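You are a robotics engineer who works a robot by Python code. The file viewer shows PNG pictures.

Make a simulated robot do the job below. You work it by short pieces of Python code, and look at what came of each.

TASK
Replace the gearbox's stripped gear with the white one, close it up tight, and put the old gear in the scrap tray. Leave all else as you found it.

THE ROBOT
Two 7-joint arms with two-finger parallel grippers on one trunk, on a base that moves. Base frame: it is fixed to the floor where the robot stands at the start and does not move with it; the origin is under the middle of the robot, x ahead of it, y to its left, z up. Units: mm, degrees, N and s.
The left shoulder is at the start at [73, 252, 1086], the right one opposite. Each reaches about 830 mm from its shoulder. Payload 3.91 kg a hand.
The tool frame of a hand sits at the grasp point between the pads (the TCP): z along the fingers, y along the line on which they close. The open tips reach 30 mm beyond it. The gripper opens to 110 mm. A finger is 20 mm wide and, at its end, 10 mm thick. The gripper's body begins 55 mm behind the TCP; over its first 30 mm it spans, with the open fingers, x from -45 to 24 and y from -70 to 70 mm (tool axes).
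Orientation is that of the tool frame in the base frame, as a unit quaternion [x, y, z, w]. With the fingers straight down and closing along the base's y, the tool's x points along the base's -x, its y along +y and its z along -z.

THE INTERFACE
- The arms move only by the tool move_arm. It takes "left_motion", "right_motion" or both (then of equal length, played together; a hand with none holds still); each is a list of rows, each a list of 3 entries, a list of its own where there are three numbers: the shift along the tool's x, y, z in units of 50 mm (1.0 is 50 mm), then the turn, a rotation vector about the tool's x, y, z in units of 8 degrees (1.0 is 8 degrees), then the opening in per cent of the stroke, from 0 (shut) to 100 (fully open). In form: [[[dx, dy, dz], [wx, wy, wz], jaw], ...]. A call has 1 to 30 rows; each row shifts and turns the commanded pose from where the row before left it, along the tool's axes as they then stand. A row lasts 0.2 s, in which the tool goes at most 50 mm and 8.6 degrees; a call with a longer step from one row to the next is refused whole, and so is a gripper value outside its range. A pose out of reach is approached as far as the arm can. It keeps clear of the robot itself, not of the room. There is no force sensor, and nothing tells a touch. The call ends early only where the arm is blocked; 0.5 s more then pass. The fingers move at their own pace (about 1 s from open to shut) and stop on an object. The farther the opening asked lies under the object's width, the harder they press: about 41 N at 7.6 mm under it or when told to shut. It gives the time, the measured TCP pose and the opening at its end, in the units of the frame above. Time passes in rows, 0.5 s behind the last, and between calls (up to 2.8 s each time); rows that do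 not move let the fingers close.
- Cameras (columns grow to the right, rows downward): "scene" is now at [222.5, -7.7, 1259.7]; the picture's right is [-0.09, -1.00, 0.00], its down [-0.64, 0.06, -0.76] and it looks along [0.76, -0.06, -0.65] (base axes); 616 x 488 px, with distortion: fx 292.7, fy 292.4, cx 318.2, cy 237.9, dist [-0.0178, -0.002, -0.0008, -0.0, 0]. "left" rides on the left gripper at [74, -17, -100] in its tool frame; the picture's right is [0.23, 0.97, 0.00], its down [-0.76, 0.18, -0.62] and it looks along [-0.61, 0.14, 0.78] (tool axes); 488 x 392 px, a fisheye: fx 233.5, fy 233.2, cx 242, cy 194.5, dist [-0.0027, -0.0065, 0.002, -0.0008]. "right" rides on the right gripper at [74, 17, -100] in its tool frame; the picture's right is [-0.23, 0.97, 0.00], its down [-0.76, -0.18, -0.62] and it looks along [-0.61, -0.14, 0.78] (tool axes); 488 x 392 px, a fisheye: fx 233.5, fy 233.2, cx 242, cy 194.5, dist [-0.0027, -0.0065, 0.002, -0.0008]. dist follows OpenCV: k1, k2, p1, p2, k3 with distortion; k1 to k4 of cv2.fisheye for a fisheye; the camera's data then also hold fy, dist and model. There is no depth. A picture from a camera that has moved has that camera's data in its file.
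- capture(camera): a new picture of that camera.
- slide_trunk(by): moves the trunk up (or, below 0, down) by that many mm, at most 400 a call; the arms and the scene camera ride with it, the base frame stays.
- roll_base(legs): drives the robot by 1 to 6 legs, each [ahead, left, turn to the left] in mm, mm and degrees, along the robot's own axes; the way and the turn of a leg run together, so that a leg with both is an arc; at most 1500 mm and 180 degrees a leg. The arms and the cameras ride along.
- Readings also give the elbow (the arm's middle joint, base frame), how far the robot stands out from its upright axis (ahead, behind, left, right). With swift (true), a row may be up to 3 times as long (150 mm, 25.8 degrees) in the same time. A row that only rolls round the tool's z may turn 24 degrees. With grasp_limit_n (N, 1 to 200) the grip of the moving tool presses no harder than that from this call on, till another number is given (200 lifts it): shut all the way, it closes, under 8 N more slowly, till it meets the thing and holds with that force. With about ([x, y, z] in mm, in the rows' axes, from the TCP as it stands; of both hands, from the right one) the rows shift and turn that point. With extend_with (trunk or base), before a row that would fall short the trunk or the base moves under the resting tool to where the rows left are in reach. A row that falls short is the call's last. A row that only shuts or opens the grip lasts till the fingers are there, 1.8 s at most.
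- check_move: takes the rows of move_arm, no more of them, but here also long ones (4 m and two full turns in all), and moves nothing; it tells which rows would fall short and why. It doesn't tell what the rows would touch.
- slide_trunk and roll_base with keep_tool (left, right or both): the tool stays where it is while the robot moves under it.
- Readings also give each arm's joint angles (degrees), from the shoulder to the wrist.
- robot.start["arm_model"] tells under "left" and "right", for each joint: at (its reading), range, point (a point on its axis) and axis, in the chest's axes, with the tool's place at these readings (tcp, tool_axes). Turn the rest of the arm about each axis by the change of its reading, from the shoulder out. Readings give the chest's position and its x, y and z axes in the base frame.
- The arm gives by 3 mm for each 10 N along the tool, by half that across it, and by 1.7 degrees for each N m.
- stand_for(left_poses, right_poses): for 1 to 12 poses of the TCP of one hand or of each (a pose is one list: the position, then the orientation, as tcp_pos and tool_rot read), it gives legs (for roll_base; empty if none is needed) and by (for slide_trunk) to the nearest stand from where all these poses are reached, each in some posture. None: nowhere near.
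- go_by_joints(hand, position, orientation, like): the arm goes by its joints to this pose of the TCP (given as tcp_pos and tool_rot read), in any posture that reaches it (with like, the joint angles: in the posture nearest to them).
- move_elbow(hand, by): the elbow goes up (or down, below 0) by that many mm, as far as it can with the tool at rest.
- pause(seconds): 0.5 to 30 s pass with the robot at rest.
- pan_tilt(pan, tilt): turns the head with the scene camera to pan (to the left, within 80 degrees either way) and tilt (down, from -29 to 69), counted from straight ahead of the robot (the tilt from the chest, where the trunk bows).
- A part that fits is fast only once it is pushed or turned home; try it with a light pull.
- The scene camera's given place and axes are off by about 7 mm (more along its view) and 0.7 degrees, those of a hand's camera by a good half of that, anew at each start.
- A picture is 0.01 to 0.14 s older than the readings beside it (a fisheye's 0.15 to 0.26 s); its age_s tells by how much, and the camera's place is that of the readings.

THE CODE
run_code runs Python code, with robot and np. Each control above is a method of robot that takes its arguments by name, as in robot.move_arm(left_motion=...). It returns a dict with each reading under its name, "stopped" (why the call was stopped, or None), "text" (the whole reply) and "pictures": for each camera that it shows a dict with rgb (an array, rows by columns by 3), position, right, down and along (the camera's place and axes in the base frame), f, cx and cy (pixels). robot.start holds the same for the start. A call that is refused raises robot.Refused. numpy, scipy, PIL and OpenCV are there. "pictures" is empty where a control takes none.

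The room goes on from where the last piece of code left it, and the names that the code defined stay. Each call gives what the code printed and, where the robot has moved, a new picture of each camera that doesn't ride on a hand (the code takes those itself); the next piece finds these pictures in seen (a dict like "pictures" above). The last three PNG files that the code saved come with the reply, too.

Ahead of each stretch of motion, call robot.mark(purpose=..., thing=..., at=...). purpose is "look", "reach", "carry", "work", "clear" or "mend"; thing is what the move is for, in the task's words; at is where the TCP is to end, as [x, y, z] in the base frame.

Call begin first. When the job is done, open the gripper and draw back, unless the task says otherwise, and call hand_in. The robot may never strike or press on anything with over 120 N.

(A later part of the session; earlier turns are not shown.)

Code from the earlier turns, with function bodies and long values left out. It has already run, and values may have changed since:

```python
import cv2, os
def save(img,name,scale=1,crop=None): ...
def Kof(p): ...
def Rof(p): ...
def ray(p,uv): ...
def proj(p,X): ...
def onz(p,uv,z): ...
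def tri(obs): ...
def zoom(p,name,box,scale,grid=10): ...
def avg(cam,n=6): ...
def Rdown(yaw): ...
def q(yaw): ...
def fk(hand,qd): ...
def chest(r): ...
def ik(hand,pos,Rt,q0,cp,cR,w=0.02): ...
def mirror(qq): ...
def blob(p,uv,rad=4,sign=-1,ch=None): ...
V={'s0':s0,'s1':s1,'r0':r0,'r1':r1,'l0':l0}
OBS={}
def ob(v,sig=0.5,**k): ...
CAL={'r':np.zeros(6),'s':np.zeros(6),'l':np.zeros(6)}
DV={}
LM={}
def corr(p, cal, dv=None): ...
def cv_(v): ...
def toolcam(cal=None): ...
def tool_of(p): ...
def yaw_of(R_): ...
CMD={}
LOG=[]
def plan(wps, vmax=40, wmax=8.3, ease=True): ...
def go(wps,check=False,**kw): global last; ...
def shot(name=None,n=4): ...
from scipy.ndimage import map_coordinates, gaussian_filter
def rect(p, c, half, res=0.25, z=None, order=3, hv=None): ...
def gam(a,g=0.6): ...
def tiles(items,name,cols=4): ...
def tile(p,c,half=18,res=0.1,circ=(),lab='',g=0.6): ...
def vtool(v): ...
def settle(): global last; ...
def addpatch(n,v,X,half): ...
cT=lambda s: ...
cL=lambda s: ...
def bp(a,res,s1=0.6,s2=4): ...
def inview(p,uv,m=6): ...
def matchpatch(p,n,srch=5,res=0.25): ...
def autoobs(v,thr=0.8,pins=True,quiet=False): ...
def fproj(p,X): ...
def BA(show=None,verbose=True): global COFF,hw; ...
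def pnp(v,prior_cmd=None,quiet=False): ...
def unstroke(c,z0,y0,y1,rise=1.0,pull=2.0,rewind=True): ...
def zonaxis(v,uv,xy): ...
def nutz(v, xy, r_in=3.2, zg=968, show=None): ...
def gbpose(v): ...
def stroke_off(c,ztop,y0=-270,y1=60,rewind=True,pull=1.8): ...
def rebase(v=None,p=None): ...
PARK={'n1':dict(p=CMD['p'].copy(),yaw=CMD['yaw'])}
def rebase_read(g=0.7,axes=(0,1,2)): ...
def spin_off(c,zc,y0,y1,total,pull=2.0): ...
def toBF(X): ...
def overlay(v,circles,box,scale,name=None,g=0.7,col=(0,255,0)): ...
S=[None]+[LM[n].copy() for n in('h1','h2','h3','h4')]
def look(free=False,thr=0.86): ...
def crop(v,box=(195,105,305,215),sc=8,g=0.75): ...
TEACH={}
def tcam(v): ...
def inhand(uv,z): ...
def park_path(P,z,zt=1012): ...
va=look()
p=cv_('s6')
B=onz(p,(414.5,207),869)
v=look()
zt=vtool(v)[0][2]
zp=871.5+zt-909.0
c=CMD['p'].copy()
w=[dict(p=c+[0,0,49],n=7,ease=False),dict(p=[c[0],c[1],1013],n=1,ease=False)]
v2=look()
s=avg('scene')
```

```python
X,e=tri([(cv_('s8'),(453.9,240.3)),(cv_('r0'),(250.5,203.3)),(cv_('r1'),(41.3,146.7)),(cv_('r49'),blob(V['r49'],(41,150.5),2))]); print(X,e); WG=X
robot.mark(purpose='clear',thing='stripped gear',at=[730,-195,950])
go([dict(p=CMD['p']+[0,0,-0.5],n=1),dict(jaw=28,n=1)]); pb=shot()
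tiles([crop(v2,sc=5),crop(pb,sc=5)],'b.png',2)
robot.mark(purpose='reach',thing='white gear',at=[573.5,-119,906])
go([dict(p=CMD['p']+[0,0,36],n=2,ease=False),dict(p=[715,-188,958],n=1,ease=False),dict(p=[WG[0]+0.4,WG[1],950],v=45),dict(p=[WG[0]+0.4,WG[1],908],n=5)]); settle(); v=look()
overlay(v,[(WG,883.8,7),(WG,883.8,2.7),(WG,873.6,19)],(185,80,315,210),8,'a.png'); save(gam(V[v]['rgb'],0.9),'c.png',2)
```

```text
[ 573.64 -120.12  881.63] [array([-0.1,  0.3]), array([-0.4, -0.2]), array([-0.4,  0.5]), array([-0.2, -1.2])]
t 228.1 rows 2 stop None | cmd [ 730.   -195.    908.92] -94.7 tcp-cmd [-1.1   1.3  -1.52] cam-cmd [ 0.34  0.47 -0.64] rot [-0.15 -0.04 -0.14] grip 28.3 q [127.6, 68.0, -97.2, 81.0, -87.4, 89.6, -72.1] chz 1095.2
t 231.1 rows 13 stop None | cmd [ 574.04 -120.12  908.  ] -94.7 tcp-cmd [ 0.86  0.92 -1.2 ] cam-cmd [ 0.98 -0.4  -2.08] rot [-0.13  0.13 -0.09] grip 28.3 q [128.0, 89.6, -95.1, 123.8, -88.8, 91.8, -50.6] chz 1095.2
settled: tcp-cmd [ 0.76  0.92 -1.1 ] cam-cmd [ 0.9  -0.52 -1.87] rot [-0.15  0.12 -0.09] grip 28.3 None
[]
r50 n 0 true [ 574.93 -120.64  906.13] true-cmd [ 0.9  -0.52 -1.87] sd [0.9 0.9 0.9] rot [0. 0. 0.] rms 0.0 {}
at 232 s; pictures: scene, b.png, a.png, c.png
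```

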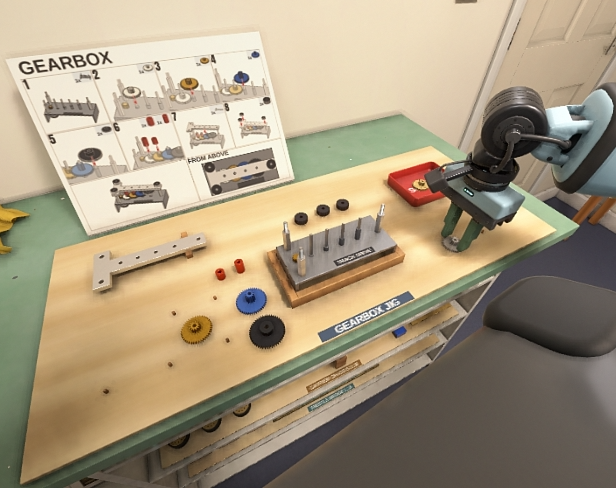

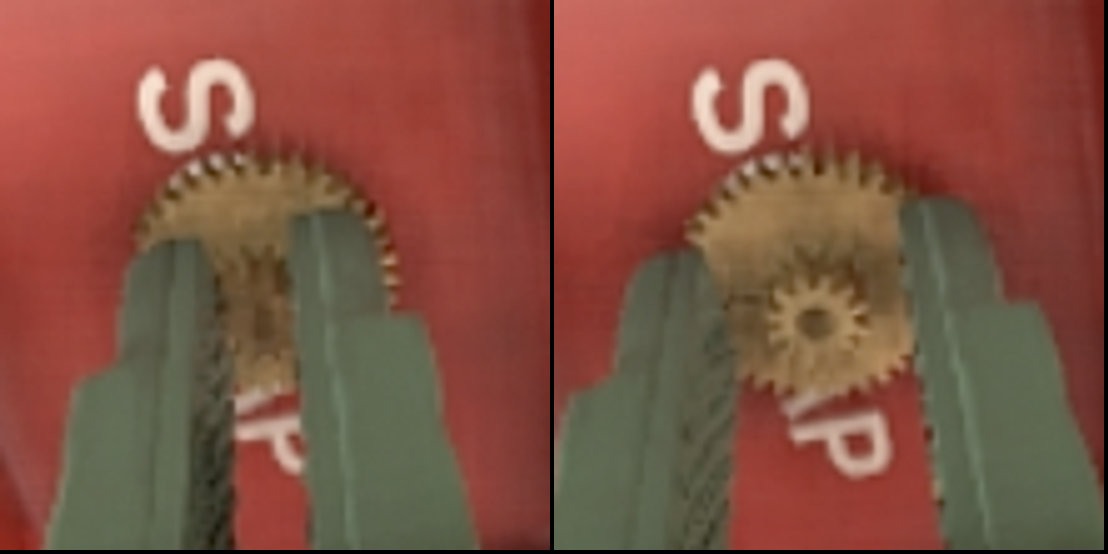

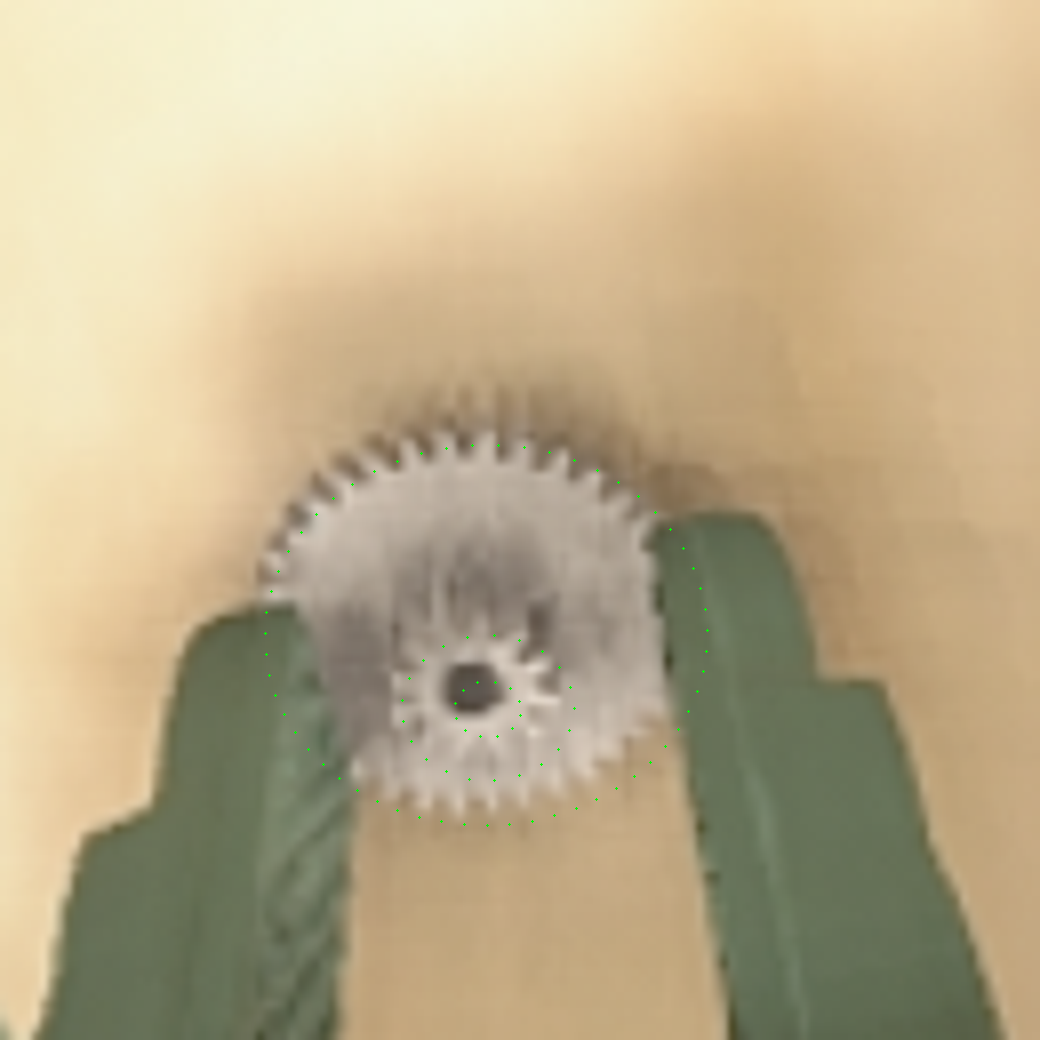

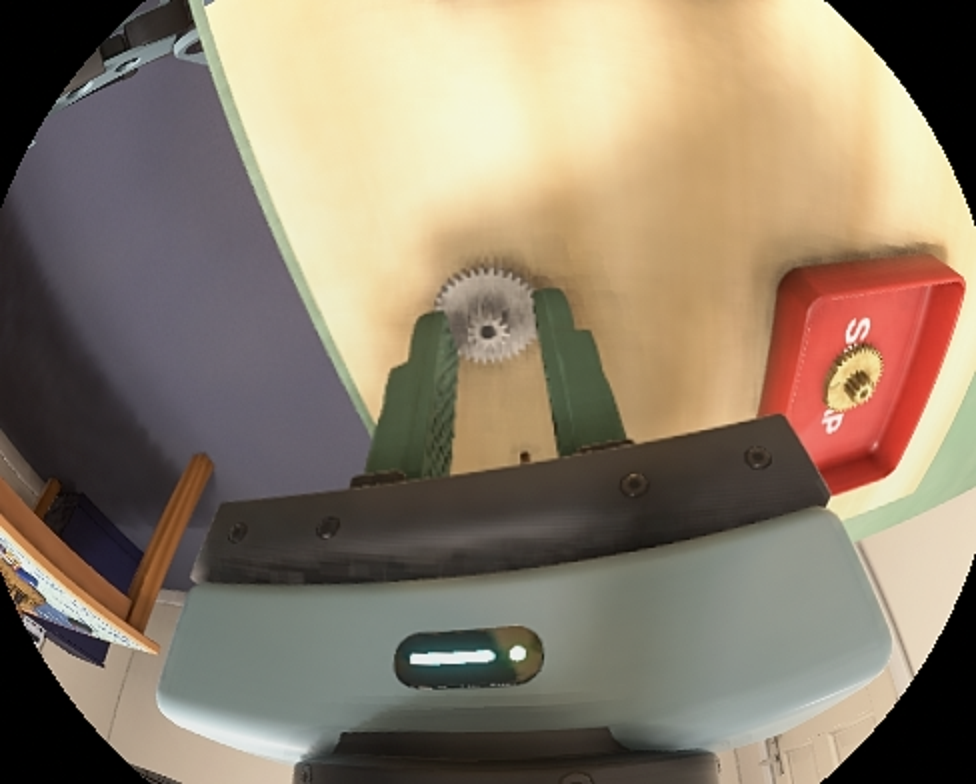

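```python
def zread(): 
    c=robot.capture(camera='right')['pictures']['right']; return 0.45*(last['right_tcp_pos'][2]+0.8)+0.55*tool_of(c)[0][2]
zr=zread(); c=inhand((243.75,165.5),zr-883.8); print(zr,c)
d=CMD['R']@np.array([c[0]-0.3,c[1]+0.45,0]); print(d)
go([dict(p=CMD['p']+d+[0,0,906.0-zr],n=1,jaw=20),dict(jaw=0,n=1)]); settle(); v=look(); vw=v; zw=zread(); print(zw)
for k in list(OBS):
    if k[1][0]=='p' and k[0][0]=='r' and int(k[0][1:])>=28: del OBS[k]
BA(show=['k1','k2','k3','cFL','cBL','h1','h2','h3','h4','n1','n2','n3','L0','L4','T0','T3'],verbose=False); print(CAL['r'],toolcam()['position'])
tiles([crop('r48',sc=5),crop(v,sc=5)],'b.png',2)
```

```text
906.8373096582998 [ 2.33 -2.02 23.04]
[-1.4   2.16  0.  ]
t 232.3 rows 2 stop None | cmd [ 572.63 -117.96  907.16] -94.7 tcp-cmd [-0.33  0.56  0.14] cam-cmd [ 0.06 -1.6  -0.5 ] rot [-0.16  0.16 -0.06] grip 10.0 q [128.0, 89.6, -95.0, 124.4, -88.8, 91.9, -50.1] chz 1095.2
settled: tcp-cmd [-0.43  0.56  0.14] cam-cmd [ 0.06 -1.6  -0.5 ] rot [-0.15  0.18 -0.04] grip 10.0 None
[]
r51 n 0 true [ 572.69 -119.57  906.66] true-cmd [ 0.06 -1.6  -0.5 ] sd [0.9 0.9 0.9] rot [0. 0. 0.] rms 0.0 {}
907.3097645584398
L0 [548.37 175.08 868.39] [0.31 0.31 0.62]
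L4 [539.01  58.17 868.91] [0.34 0.33 0.63]
T0 [619.11 100.44 908.72] [0.2  0.21 0.59]
T3 [614.46  42.89 908.69] [0.28 0.32 0.67]
cBL [697.   169.38 906.95] [0.37 0.4  1.26]
cFL [618.14 175.54 907.01] [0.32 0.31 0.79]
h1 [653.29 129.29 954.93] [0.26 0.25 0.64]
h2 [651.3  103.47 954.88] [0.25 0.23 0.63]
h3 [649.09  75.76 954.77] [0.27 0.26 0.68]
h4 [646.34  46.36 955.1 ] [0.69 0.61 1.09]
k1 [765.45  87.41 882.9 ] [0.51 0.47 0.95]
k2 [764.97  38.48 883.05] [0.55 0.65 0.99]
k3 [759.85  -4.4  882.97] [0.59 0.82 1.03]
n1 [628.23 159.7  967.69] [0.32 0.32 0.66]
n2 [683.86 155.06 967.67] [0.33 0.32 0.66]
n3 [643.44   6.47 968.23] [0.45 0.44 0.69]
[-2.52 -0.28 -8.39 -0.14 -0.1   0.05] [  79.88   15.28 -106.39]
at 233 s; pictures: scene, b.png
```

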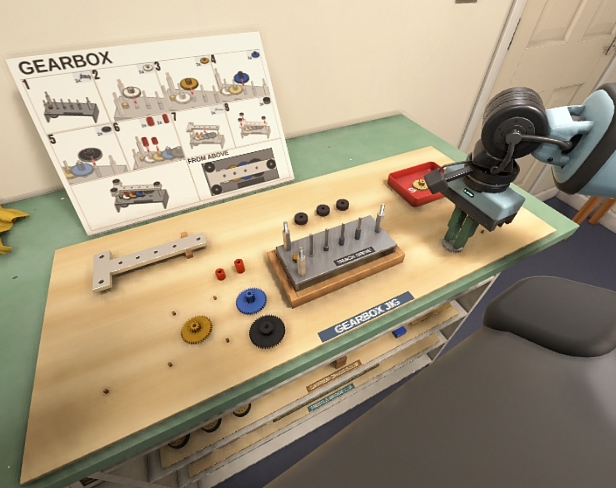

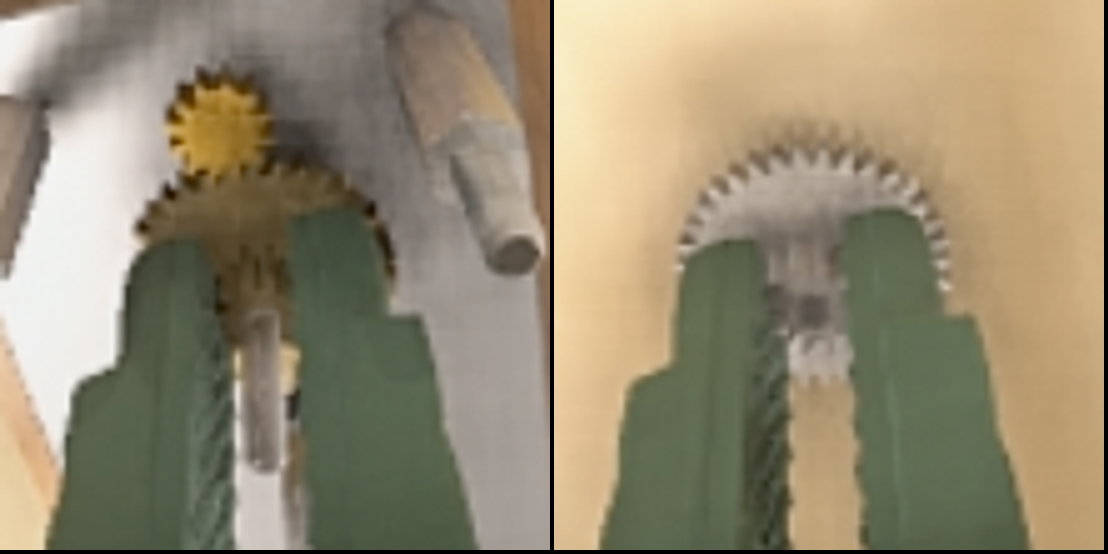

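```python
ob('r47',0.4,t1=(247.4,196.25),st2=(297.6,153.5)); ob('r43',0.4,t1=(237.0,149.1),st2=(287,91.6)); ob('r39',0.4,t1=(221.4,94.4),t2=(233.5,139.75))
ob('r34',0.4,t2=(224.75,84),t3=(237.75,131.25),t4=(249.6,174.9)); ob('r30',0.4,t1=(238.5,140.9),t2=(247.6,177.9),st2=(283.25,86.75))
ob('s7',0.5,t2=(326.6,228.3),t3=(343.2,222.6),t4=(359.9,217.1)); ob('s9',0.5,t1=(310.6,233.9),t2=(326.6,228.9),t3=(342.9,223),t4=(359.5,217.6))
BA(show=['t1','t2','t3','t4','st1','st2','st3','h1','h2','h3','h4'],verbose=False)
T=[]
for n,vs in dict(t1=['r30','r43','r47','r39','r34','r25'],t2=['r30','r39','r34','r43','r40','r36'],t3=['r34','r35','r36','r39','r40','r30'],t4=['r34','r35']).items():
    for v_ in vs: T.append(tile(cv_(v_),LM[n],6,0.0625,circ=(1.2,2.4),lab=v_+n,g=0.9))
for v_ in('r34','r24','r14','r13'): T.append(tile(cv_(v_),LM['st1'],6,0.0625,circ=(2,3),lab=v_+'st1',g=0.9))
for v_ in('r47','r30','r43','r24','r25','r19'): T.append(tile(cv_(v_),LM['st2'],6,0.0625,circ=(2,3),lab=v_+'st2',g=0.9))
tiles(T,'a.png',6)
```

```text
h1 [653.3  129.3  954.96] [0.26 0.25 0.64]
h2 [651.31 103.47 954.91] [0.25 0.23 0.63]
h3 [649.1   75.77 954.81] [0.27 0.25 0.68]
h4 [646.35  46.37 955.13] [0.69 0.61 1.09]
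st1 [628.44 159.44 966.14] [0.34 0.35 0.72]
st2 [683.67 155.26 965.77] [0.29 0.4  0.97]
t1 [653.64 129.58 953.88] [0.26 0.36 0.8 ]
t2 [651.3  103.8  953.83] [0.25 0.33 0.77]
t3 [649.29  76.06 953.76] [0.32 0.46 0.94]
t4 [647.14  45.74 953.19] [0.36 0.62 0.95]
at 233 s; pictures: a.png
```

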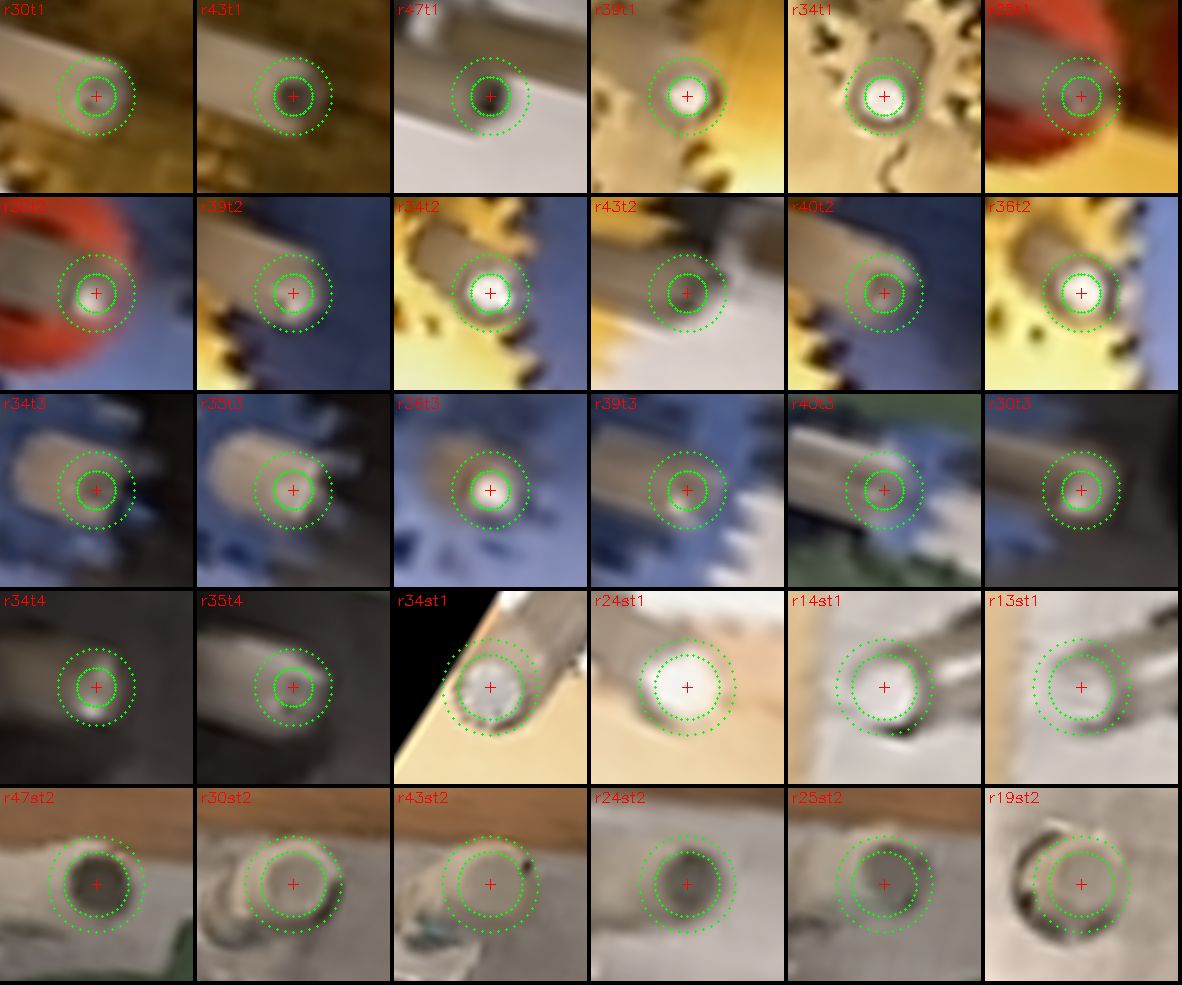

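```python
S=[None,LM['t1'].copy(),LM['t2'].copy(),LM['t3'].copy(),np.array([646.9,46.2,953.8])]
def bore(v,uv=(246.6,167.5),rad=4): return blob(V[v] if isinstance(v,str) else v,uv,rad)
zw_top=zw-883.8
robot.mark(purpose='carry',thing='white gear',at=[653.6,129.6,947])
c=CMD['p'].copy(); c0=inhand((246.4,167.3),zw_top); print(c0); tgt=S[1]-CMD['R']@np.array([c0[0],c0[1],0])
go([dict(p=c+[0,0,12],n=3,ease=False),dict(p=c+[2,4,80],n=2,ease=False),dict(p=[c[0]+12,c[1]+35,1015],n=1,ease=False),dict(p=[tgt[0],tgt[1],1016],v=45),dict(p=[tgt[0],tgt[1],996],n=3)]); settle(); v=look()
print(bore(v),bore(vw))
overlay(tcam(v),[(c0,zw_top,2.7),(c0,zw_top+10.2,19)],(205,120,290,195),12,'a.png',g=1.0)
s=avg('scene'); V['s10']=s; DV['s10']=np.zeros(6); autoobs('s10',0.83); pnp('s10',quiet=True)
p,R_=vtool(v); X=p+R_@np.r_[c0[:2],zw_top+15]; print('gear foot',X,'shaft',S[1])
overlay('s10',[(X,X[2]+4.8,19),(X,X[2],19)],(285,205,345,265),14,'c.png',g=1.0)
```

```text
[ 0.33 -0.57 23.51]
t 236.4 rows 16 stop None | cmd [654.18 129.2  996.  ] -94.7 tcp-cmd [-0.08  0.6   0.9 ] cam-cmd [-0.01 -0.36 -0.49] rot [-0.15  0.05 -0.08] grip 10.0 q [137.0, 44.3, -91.8, 113.3, -75.6, 94.3, -15.5] chz 1095.3
settled: tcp-cmd [-0.08  0.7   0.9 ] cam-cmd [-0.06 -0.26 -0.48] rot [-0.15  0.08 -0.07] grip 10.0 None
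['L0', 'L1', 'L2', 'L3', 'L4', 'k1', 'k2', 'k3', 'cFL', 'cBL']
r52 n 10 true [654.5  129.17 996.  ] true-cmd [ 0.32 -0.04 -0.  ] sd [0.3  0.27 0.35] rot [-0.05 -0.02  0.05] rms 0.14 {}
(247.01, 166.7) (246.04, 166.84)
s10 {'T0': 0.9, 'T1': 0.87, 'T2': 0.87, 'T3': 0.88, 'L0': 0.98, 'L1': 0.96, 'L2': 0.97, 'L3': 0.97, 'L4': 0.95, 'k3': 0.98, 'pA': 'b', 'pB': 'b', 'pC': 'b', 'pD': 'b', 'pE': 'b', 'pR': 'b'}
gear foot [653.92 129.4  957.49] shaft [653.64 129.58 953.88]
at 237 s; pictures: scene, a.png, c.png
```

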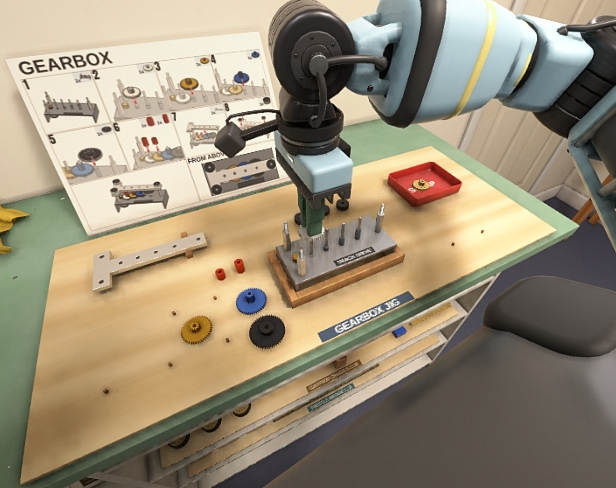

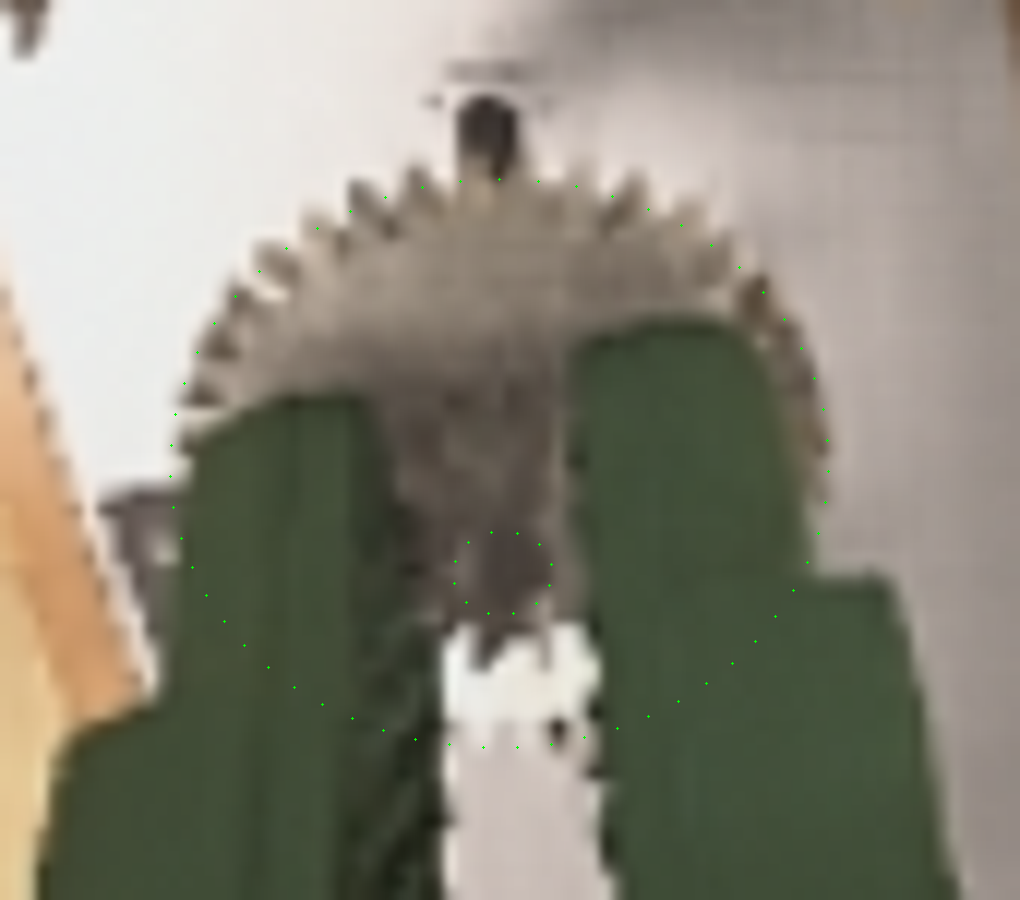

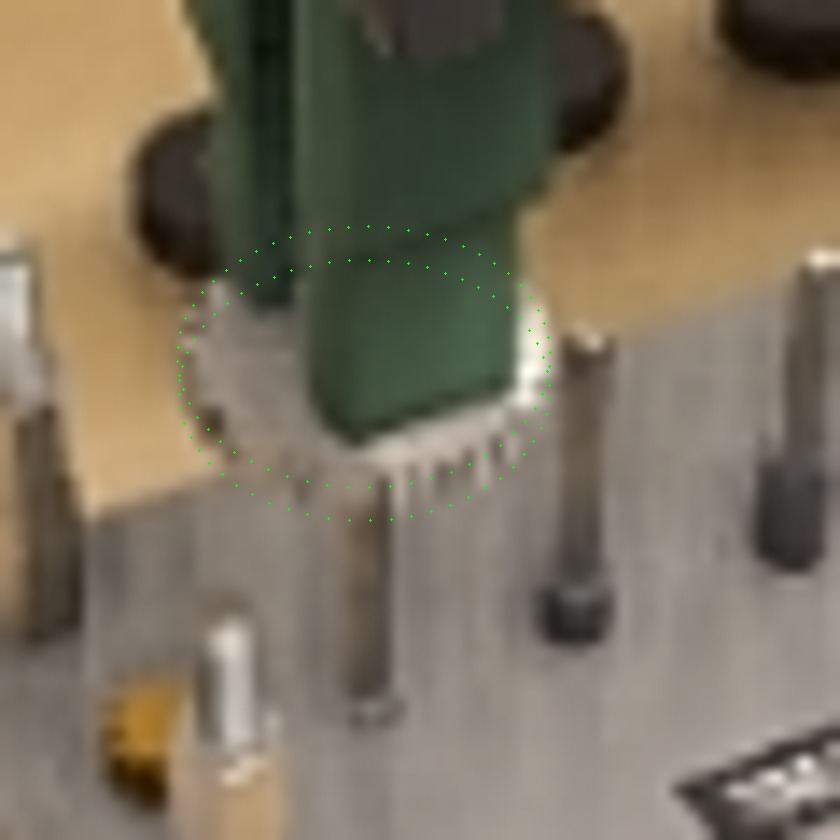

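```python
def lag(): return 0.45*(LOG[-1]['tcp'][2]+0.8)+0.55*LOG[-1]['cam'][2]-CMD['p'][2]
go([dict(p=CMD['p']+[-0.2,0.15,-10],n=4,ease=False)]); print(lag())
if lag()<2.5:
    go([dict(p=[CMD['p'][0],CMD['p'][1],956],n=5,ease=False),dict(p=[CMD['p'][0],CMD['p'][1],946.5],n=4,ease=False)]); settle(); v=look()
    tiles([crop('r48',sc=5),crop(v,sc=5)],'b.png',2)
```

```text
t 237.9 rows 4 stop None | cmd [653.98 129.35 986.  ] -94.7 tcp-cmd [ 0.52  1.15 -0.1 ] cam-cmd [-0.16  1.18 -0.02] rot [-0.21  0.05 -0.04] grip 10.0 q [137.2, 44.3, -93.8, 114.0, -76.3, 92.4, -15.3] chz 1095.2
0.30480396681207367
t 240.0 rows 9 stop None | cmd [653.98 129.35 946.5 ] -94.7 tcp-cmd [0.22 0.25 2.  ] cam-cmd [0.05 0.25 1.52] rot [-0.05 -0.13 -0.04] grip 10.0 q [133.2, 45.0, -95.4, 115.5, -80.8, 89.3, -14.9] chz 1095.3
settled: tcp-cmd [0.22 0.15 2.  ] cam-cmd [0.1  0.19 1.48] rot [-0.03 -0.16 -0.04] grip 10.0 None
['L0', 'L1', 'L2', 'L3', 'L4', 'k1', 'k2', 'cFL', 'cBL']
r53 n 9 true [654.13 128.88 948.72] true-cmd [ 0.15 -0.48  2.22] sd [0.23 0.2  0.29] rot [-0.02 -0.04  0.04] rms 0.26 {'cFL': (-1.0, 0.2)}
at 241 s; pictures: scene, b.png
```

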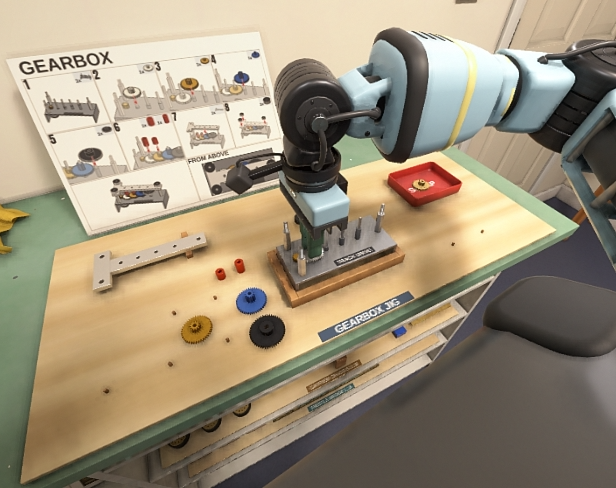

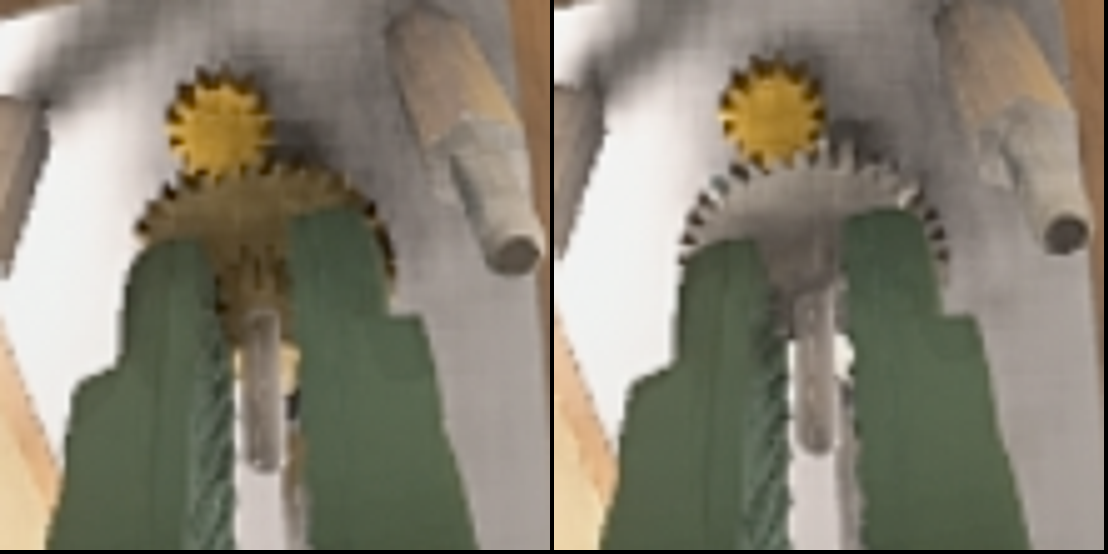

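```python
go([dict(p=CMD['p']+[0,0,1.5],n=1),dict(jaw=28,n=1)]); settle(); v=look()
a=overlay(v,[(S[1],924,7),(S[1],913.8,19)],(205,110,290,195),7,g=0.9); b=overlay('r47',[(S[1],924,7),(S[1],913.8,19)],(205,110,290,195),7,g=0.9)
tiles([b,a],'a.png',2)
tiles([tile(cv_(v_),[S[1][0],S[1][1]+4,913.8],28,0.1,lab=v_,g=0.8) for v_ in('r47',v)],'b.png',2)
```

```text
t 241.2 rows 2 stop None | cmd [653.98 129.35 948.  ] -94.7 tcp-cmd [ 0.62  0.55 -2.  ] cam-cmd [-0.85 -1.28 -1.77] rot [-0.04 -0.03 -0.14] grip 28.1 q [133.0, 45.0, -95.5, 115.6, -81.0, 89.1, -14.7] chz 1095.1
settled: tcp-cmd [ 0.52  0.75 -1.9 ] cam-cmd [-0.99 -1.14 -1.61] rot [-0.01 -0.06 -0.13] grip 28.1 None
['L0', 'L1', 'L2', 'L3', 'L4', 'k1', 'k2', 'cBL']
r54 n 8 true [654.27 128.66 946.41] true-cmd [ 0.29 -0.7  -1.59] sd [0.24 0.21 0.28] rot [-0.04 -0.04  0.08] rms 0.14 {}
at 242 s; pictures: scene, a.png, b.png
```

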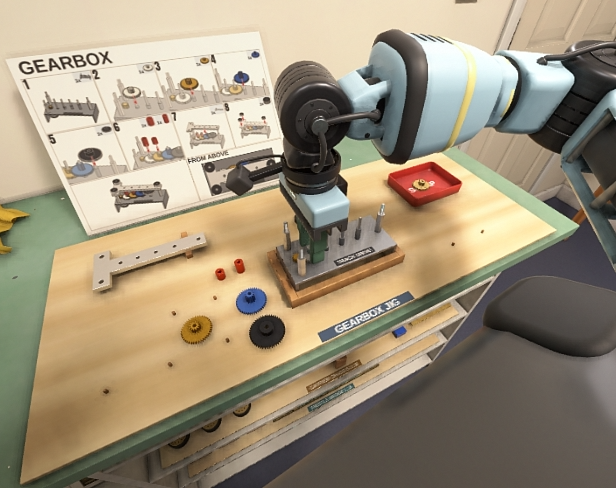

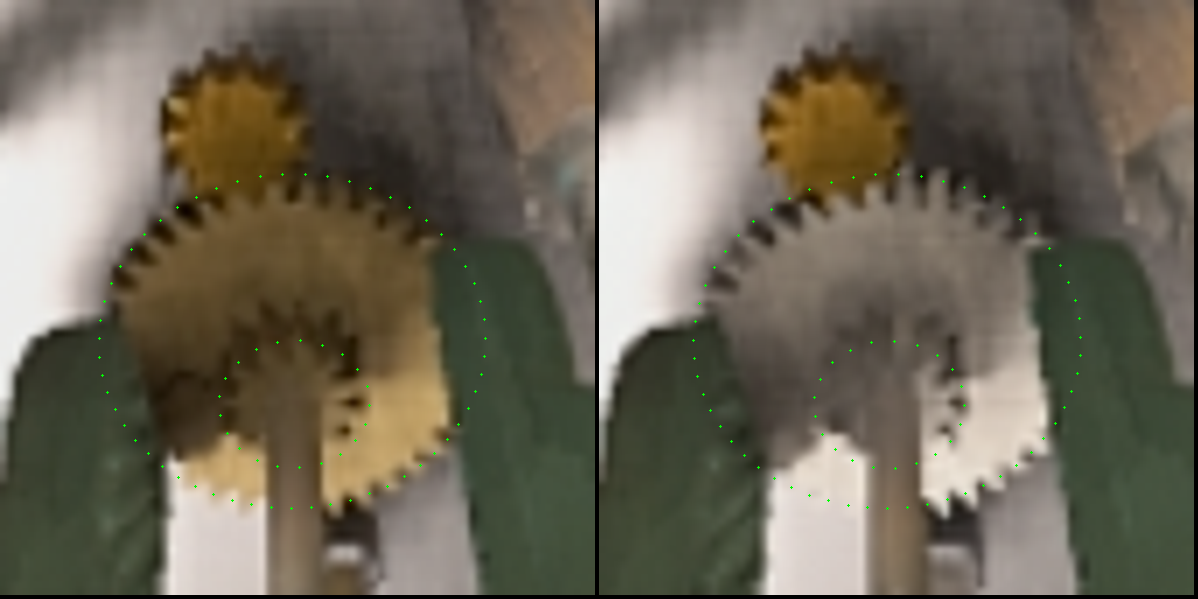

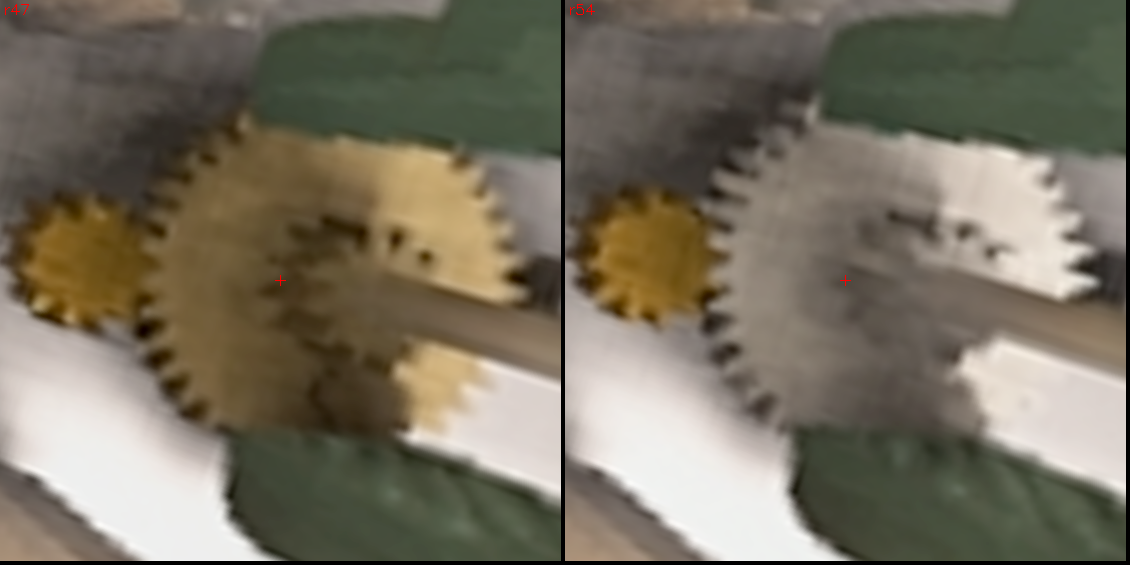

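```python
def trect(v,zp,half=30,res=0.2):
    return rect(tcam(v),[0,0,zp],half,res)
def tshift(vA,vB,zp,rmax,rmin=0,open_=False,res=0.2,srch=4):
    # shift (tool x,y at depth zp) of the part from view A to view B; fingers masked out
    half=rmax+srch+3; A=trect(vA,zp,half,res); B=trect(vB,zp,half,res); n=A.shape[0]//2
    def green(a): a=a.astype(int); return cv2.dilate(((a[...,1]>a[...,0]+6)&(a[...,1]>a[...,2]+2)).astype(np.uint8),np.ones((9,9)))>0
    I,J=np.mgrid[-n:n+1,-n:n+1]; rr=np.hypot(I,J)*res; m=(rr<rmax)&(rr>=rmin)&~green(A)&~green(B)
    def ft(a):
        g=np.log(a.astype(np.float32)+20); g=gaussian_filter(g,(0.4/res,0.4/res,0))-gaussian_filter(g,(1.5/res,1.5/res,0)); return g
    a=ft(A); b=ft(B); k=int(srch/res); 
    c=cv2.matchTemplate(b,a[k:-k,k:-k],cv2.TM_CCORR_NORMED,mask=np.repeat(m[k:-k,k:-k,None],3,2).astype(np.float32)); i,j=np.unravel_index(np.nanargmax(c),c.shape)
    return np.array([-(i-k)*res,-(j-k)*res]),float(c.max())
GEO=dict(orange=dict(s=2,top=931.3,wtop=921.3,bot=916.3,r=21,rh=2.7),blue=dict(s=3,top=945.8,wtop=928.3,bot=923.5,r=22.5,rh=2.7),black=dict(s=4,top=944.8,wtop=935.3,bot=930.6,r=24.5,rh=2.7),
         sp1=dict(s=1,top=946.3,wtop=946.3,bot=924,r=6.3,rh=3),sp2=dict(s=2,top=946.3,wtop=946.3,bot=931.3,r=6.3,rh=3))
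for n,g in GEO.items():
    p,R_=vtool(TEACH[n]); g['c']=(R_.T@(np.r_[S[g['s']][:2],g['top']]-p)); g['zt']=p[2]; print(n,p,g['c'])
def fetch(n,first=[]):
    P=PARK[n]['p']; c=CMD['p'].copy(); d=np.array([P[0]-c[0],P[1]-c[1],0]); d/=np.linalg.norm(d)
    go([dict(p=[c[0],c[1],992],v=40,ease=False),dict(p=[c[0]+10*d[0],c[1]+10*d[1],1005],n=1,ease=False),dict(p=[P[0]-10*d[0],P[1]-10*d[1],1002],v=48,jaw=32 if n=='black' else 28),dict(p=P+[0,0,60],n=2,ease=False),dict(p=P+[0,0,14],n=2,ease=False),dict(p=P,n=3)]); settle(); v=look()
    va=PARK[n]['view']; autoobs(va,quiet=True); pnp(va,None,True); dp=vtool(v)[0]-vtool(va)[0]
    g=GEO[n]; sh,sc=tshift(va,v,g['zt']-g['wtop'],g['r']+2); print('pose diff',dp,'part shift in tool',sh,round(sc,2))
    tiles([crop(va,sc=5),crop(v,sc=5)],'b.png',2); return v,dp,sh
robot.mark(purpose='reach',thing='orange gear',at=[float(a) for a in PARK['orange']['p']])
v,dp,sh=fetch('orange')
```

```text
orange [651.65 103.43 953.62] [ 0.29 -0.39 22.32]
blue [649.88  75.84 962.06] [ 0.15 -0.59 16.26]
black [646.97  46.41 967.67] [-0.18 -0.03 22.87]
sp1 [654.15 128.16 962.4 ] [ 1.4  -0.57 16.1 ]
sp2 [651.66 103.88 965.65] [-0.12 -0.33 19.35]
t 245.2 rows 15 stop None | cmd [645.   322.   905.88] -94.7 tcp-cmd [-0.9   2.1   0.32] cam-cmd [0.48 0.28 2.52] rot [ 0.04 -0.13 -0.07] grip 28.1 q [130.1, 12.7, -98.5, 100.5, -82.3, 82.0, 1.7] chz 1095.8
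settled: tcp-cmd [-1.    2.3   0.22] cam-cmd [0.48 0.38 2.52] rot [ 0.05 -0.11 -0.06] grip 28.1 None
['pA', 'pB', 'pD']
r55 n 3 true [644.49 322.35 908.67] true-cmd [-0.51  0.35  2.79] sd [0.25 0.23 0.49] rot [ 0.01  0.01 -0.  ] rms 0.09 {}
pose diff [0.57 1.8  0.92] part shift in tool [-1.2 -0.2] 0.72
at 246 s; pictures: scene, b.png
```

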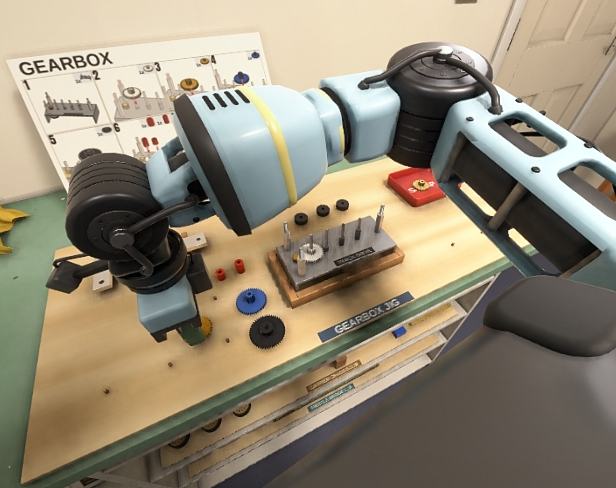

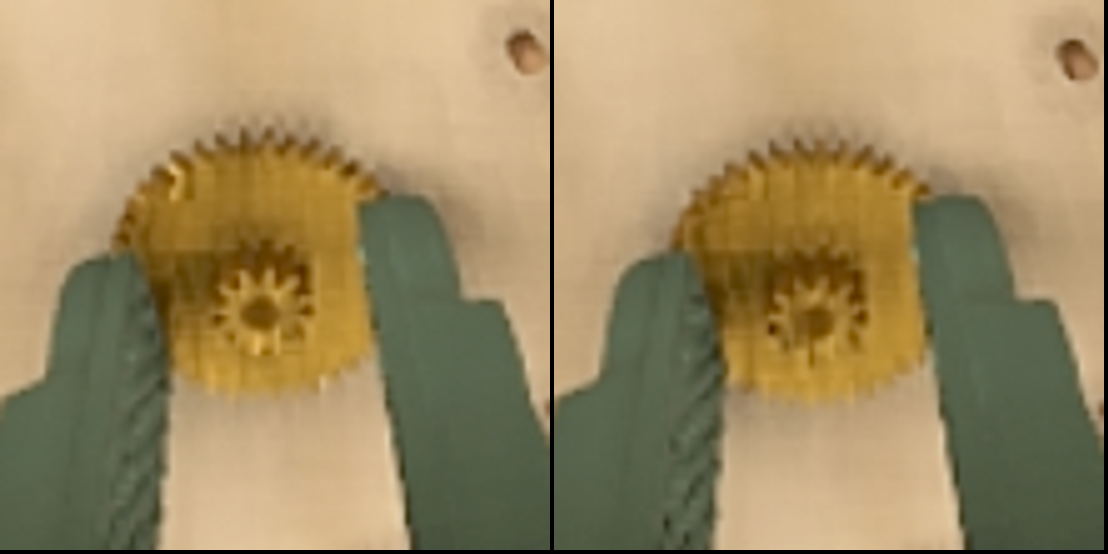

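```python
def grab(n,dp,extra=(0,0,0)):
    g=GEO[n]; go([dict(p=CMD['p']-dp+np.array(extra),n=1,jaw=24 if n=='black' else 20),dict(jaw=0,n=1)]); settle(); v=look(); va=PARK[n]['view']
    dz=(vtool(v)[0]-vtool(va)[0])[2]; g['dz']=dz; g['vg']=v; return v
def inpose(n,v):
    g=GEO[n]; zp=g['zt']-g['wtop']; sh,sc=tshift(TEACH[n],v,zp,g['r']+2); cam=toolcam()['position']
    a=np.r_[g['c'][:2]+sh,zp]; z=zp+g['dz']; x=cam+(a-cam)*(z-cam[2])/(zp-cam[2])
    g['cn']=np.r_[x[:2],g['c'][2]+g['dz']]; print('shift',sh,round(sc,2),'dz',round(g['dz'],2),'in hand',g['cn']); return g['cn']
def hover(n,gap=3.5):
    g=GEO[n]; cn=g['cn']; foot=cn[2]+g['top']-g['bot']; t=S[g['s']]-CMD['R']@np.r_[cn[:2],0]; zh=953.8+gap+foot; c=CMD['p'].copy(); zt=max(967+8+foot,zh+18)
    d=np.array([t[0]-c[0],t[1]-c[1],0]); d/=np.linalg.norm(d)
    go([dict(p=c+[0,0,15],n=2,ease=False),dict(p=[c[0],c[1],zt-18],n=2,ease=False),dict(p=[c[0]+15*d[0],c[1]+15*d[1],zt],n=1,ease=False),dict(p=[t[0],t[1],zt],v=45),dict(p=[t[0],t[1],zh],n=3)]); settle(); v=look()
    return check(n,v)
def check(n,v):
    g=GEO[n]; cn=inpose(n,v); p,R_=vtool(v); X=p+R_@np.r_[cn[:2],cn[2]+g['top']-g['bot']]; e=X-S[g['s']]; print('foot - tip',e)
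    a=overlay(tcam(v),[(cn,cn[2],g['rh']),(cn,cn[2]+g['top']-g['wtop'],g['r'])],(205,115,290,200),7,g=0.7); b=overlay(tcam(TEACH[n]),[(g['c'],g['c'][2],g['rh']),(g['c'],g['c'][2]+g['top']-g['wtop'],g['r'])],(205,115,290,200),7,g=0.7)
    tiles([b,a],'a.png',2); return v,e
v=grab('orange',dp,(0,0,0)); inpose('orange',v)
robot.mark(purpose='carry',thing='orange gear',at=[651.6,103.6,953.5])
v,e=hover('orange')
```

```text
t 246.3 rows 2 stop None | cmd [644.43 320.2  904.96] -94.7 tcp-cmd [-0.83  3.2   0.74] cam-cmd [-1.51  0.6   0.22] rot [-0.02 -0.12 -0.12] grip 10.1 q [130.0, 13.0, -98.6, 101.0, -82.5, 81.9, 1.9] chz 1095.8
settled: tcp-cmd [-0.83  3.1   0.74] cam-cmd [-1.52  0.51  0.21] rot [-0.01 -0.11 -0.11] grip 10.1 None
['pA', 'pB', 'pD']
r56 n 3 true [643.04 320.64 907.39] true-cmd [-1.39  0.44  2.43] sd [0.26 0.24 0.56] rot [ 0.02 -0.01 -0.03] rms 0.26 {}
shift [0. 0.] 0.49 dz -0.36 in hand [ 0.49 -0.35 21.96]
t 249.9 rows 14 stop None | cmd [651.61 103.28 994.26] -94.7 tcp-cmd [-1.61 -0.18 -1.76] cam-cmd [-1.05 -2.56 -0.98] rot [-0.06  0.03 -0.11] grip 10.1 q [136.5, 49.1, -92.4, 115.5, -76.5, 94.2, -18.2] chz 1098.4
settled: tcp-cmd [-1.61 -0.08 -1.76] cam-cmd [-1.11 -2.53 -0.91] rot [-0.04  0.01 -0.11] grip 10.1 None
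['T0', 'L0', 'L1', 'L2', 'L3', 'L4', 'k1', 'k2', 'k3']
r57 n 9 true [650.32 101.65 992.41] true-cmd [-1.29 -1.63 -1.85] sd [0.29 0.27 0.33] rot [ 0.04 -0.06  0.01] rms 0.09 {}
shift [0. 0.] 0.54 dz -0.36 in hand [ 0.49 -0.35 21.96]
foot - tip [-1.25 -1.63  1.62]
at 250 s; pictures: scene, a.png
```

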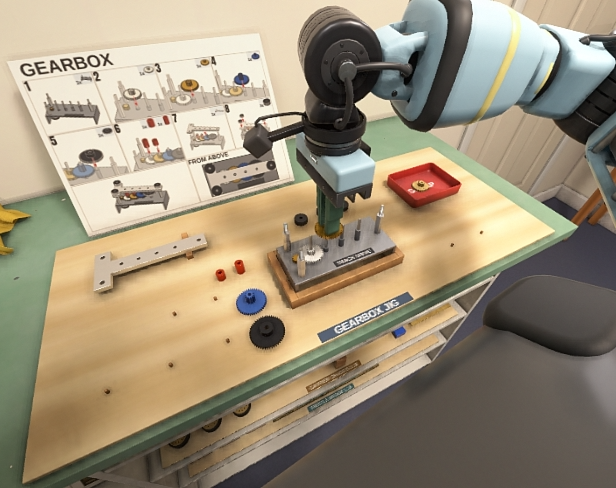

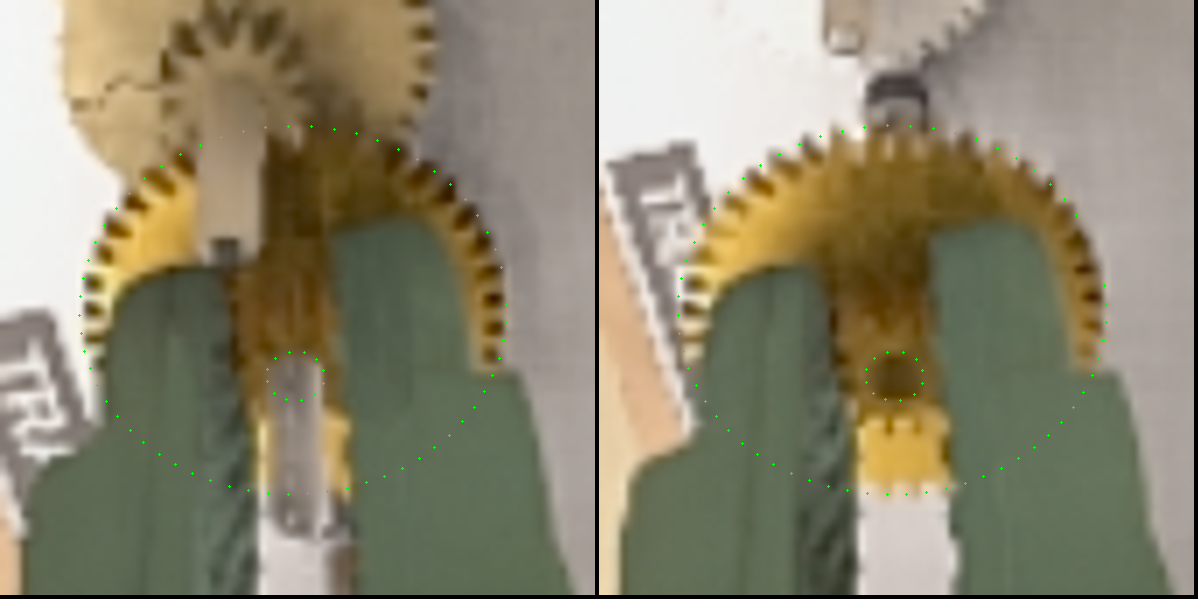

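```python
def align(n,e,tol=0.65,tries=3):
    v=None
    for k in range(tries):
        if np.hypot(e[0],e[1])<tol: break
        go([dict(p=CMD['p']-[e[0],e[1],0]+[0,0,max(0,1.5-e[2])],n=2)]); settle(); v,e=check(n,look())
    return e
def seat(n,e,over=0.3):
    g=GEO[n]; foot=g['cn'][2]+g['top']-g['bot']; ztrue=953.8+e[2]+foot; off=CMD['p'][2]-ztrue; l0=lag(); zs=g['bot']+foot+off-over
    xy=CMD['p'][:2]-0.7*e[:2]
    go([dict(p=np.r_[xy,CMD['p'][2]-e[2]-6],n=4,ease=False)]); print('lag',lag()-l0)
    if lag()-l0>2.8: settle(); return check(n,look())
    go([dict(p=np.r_[xy,zs+7],v=6,ease=False),dict(p=np.r_[xy,zs],n=3,ease=False)]); settle(); v=look(); print('foot at',vtool(v)[0][2]-foot,'seat',g['bot'])
    tiles([crop(TEACH[n],sc=5),crop(v,sc=5)],'b.png',2); return v,None
e=align('orange',e)
if np.hypot(e[0],e[1])<0.7: v,e=seat('orange',e)
```

```text
t 251.1 rows 2 stop None | cmd [652.86 104.91 994.26] -94.7 tcp-cmd [-0.06  0.29 -1.56] cam-cmd [ 0.35 -0.22 -0.98] rot [-0.01 -0.08 -0.06] grip 10.1 q [136.5, 48.4, -92.3, 114.8, -76.5, 94.2, -18.3] chz 1098.4
settled: tcp-cmd [-0.06  0.39 -1.46] cam-cmd [ 0.31 -0.22 -0.89] rot [-0.01 -0.11 -0.06] grip 10.1 None
['L0', 'L1', 'L2', 'L3', 'L4', 'k1', 'k2', 'k3']
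r58 n 8 true [653.13 104.33 993.25] true-cmd [ 0.27 -0.58 -1.01] sd [0.35 0.3  0.33] rot [-0.02  0.01  0.02] rms 0.04 {}
shift [0. 0.] 0.6 dz -0.36 in hand [ 0.49 -0.35 21.96]
foot - tip [1.59 1.03 2.45]
t 252.3 rows 2 stop None | cmd [651.28 103.88 994.26] -94.7 tcp-cmd [-1.08  1.62 -2.46] cam-cmd [-0.07 -0.47 -1.59] rot [ 0.   -0.09 -0.08] grip 10.1 q [136.5, 48.7, -92.3, 115.2, -76.6, 94.2, -18.1] chz 1098.4
settled: tcp-cmd [-1.08  1.62 -2.36] cam-cmd [-0.1  -0.46 -1.59] rot [ 0.01 -0.07 -0.07] grip 10.1 None
['L0', 'L1', 'L2', 'L3', 'L4', 'k1', 'k2', 'k3']
r59 n 8 true [651.52 103.35 992.89] true-cmd [ 0.24 -0.54 -1.36] sd [0.35 0.3  0.33] rot [-0.01 -0.01  0.  ] rms 0.05 {}
shift [0. 0.] 0.57 dz -0.36 in hand [ 0.49 -0.35 21.96]
foot - tip [-0.04  0.06  2.1 ]
t 254.0 rows 4 stop None | cmd [651.31 103.84 986.16] -94.7 tcp-cmd [ 0.59  2.06 -1.26] cam-cmd [ 0.99  0.1  -1.33] rot [ 0.   -0.17 -0.12] grip 10.1 q [135.7, 48.7, -92.6, 115.4, -77.4, 93.5, -18.0] chz 1098.4
lag 0.6881069652961287
t 255.9 rows 8 stop None | cmd [651.31 103.84 954.36] -94.7 tcp-cmd [ 0.69  1.66 -1.56] cam-cmd [0.1  0.3  0.67] rot [ 0.12 -0.07 -0.13] grip 10.1 q [132.3, 49.3, -93.9, 116.7, -81.1, 90.8, -17.6] chz 1098.4
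settled: tcp-cmd [ 0.69  1.66 -1.56] cam-cmd [0.02 0.3  0.66] rot [ 0.12 -0.08 -0.14] grip 10.1 None
['L0', 'L1', 'L2', 'L3', 'L4', 'k1', 'k2', 'k3']
r60 n 8 true [652.34 103.74 954.8 ] true-cmd [ 1.04 -0.1   0.45] sd [0.31 0.23 0.27] rot [-0.01 -0.04  0.05] rms 0.06 {}
foot at 917.8457910211545 seat 916.3
at 256 s; pictures: scene, a.png, b.png
```

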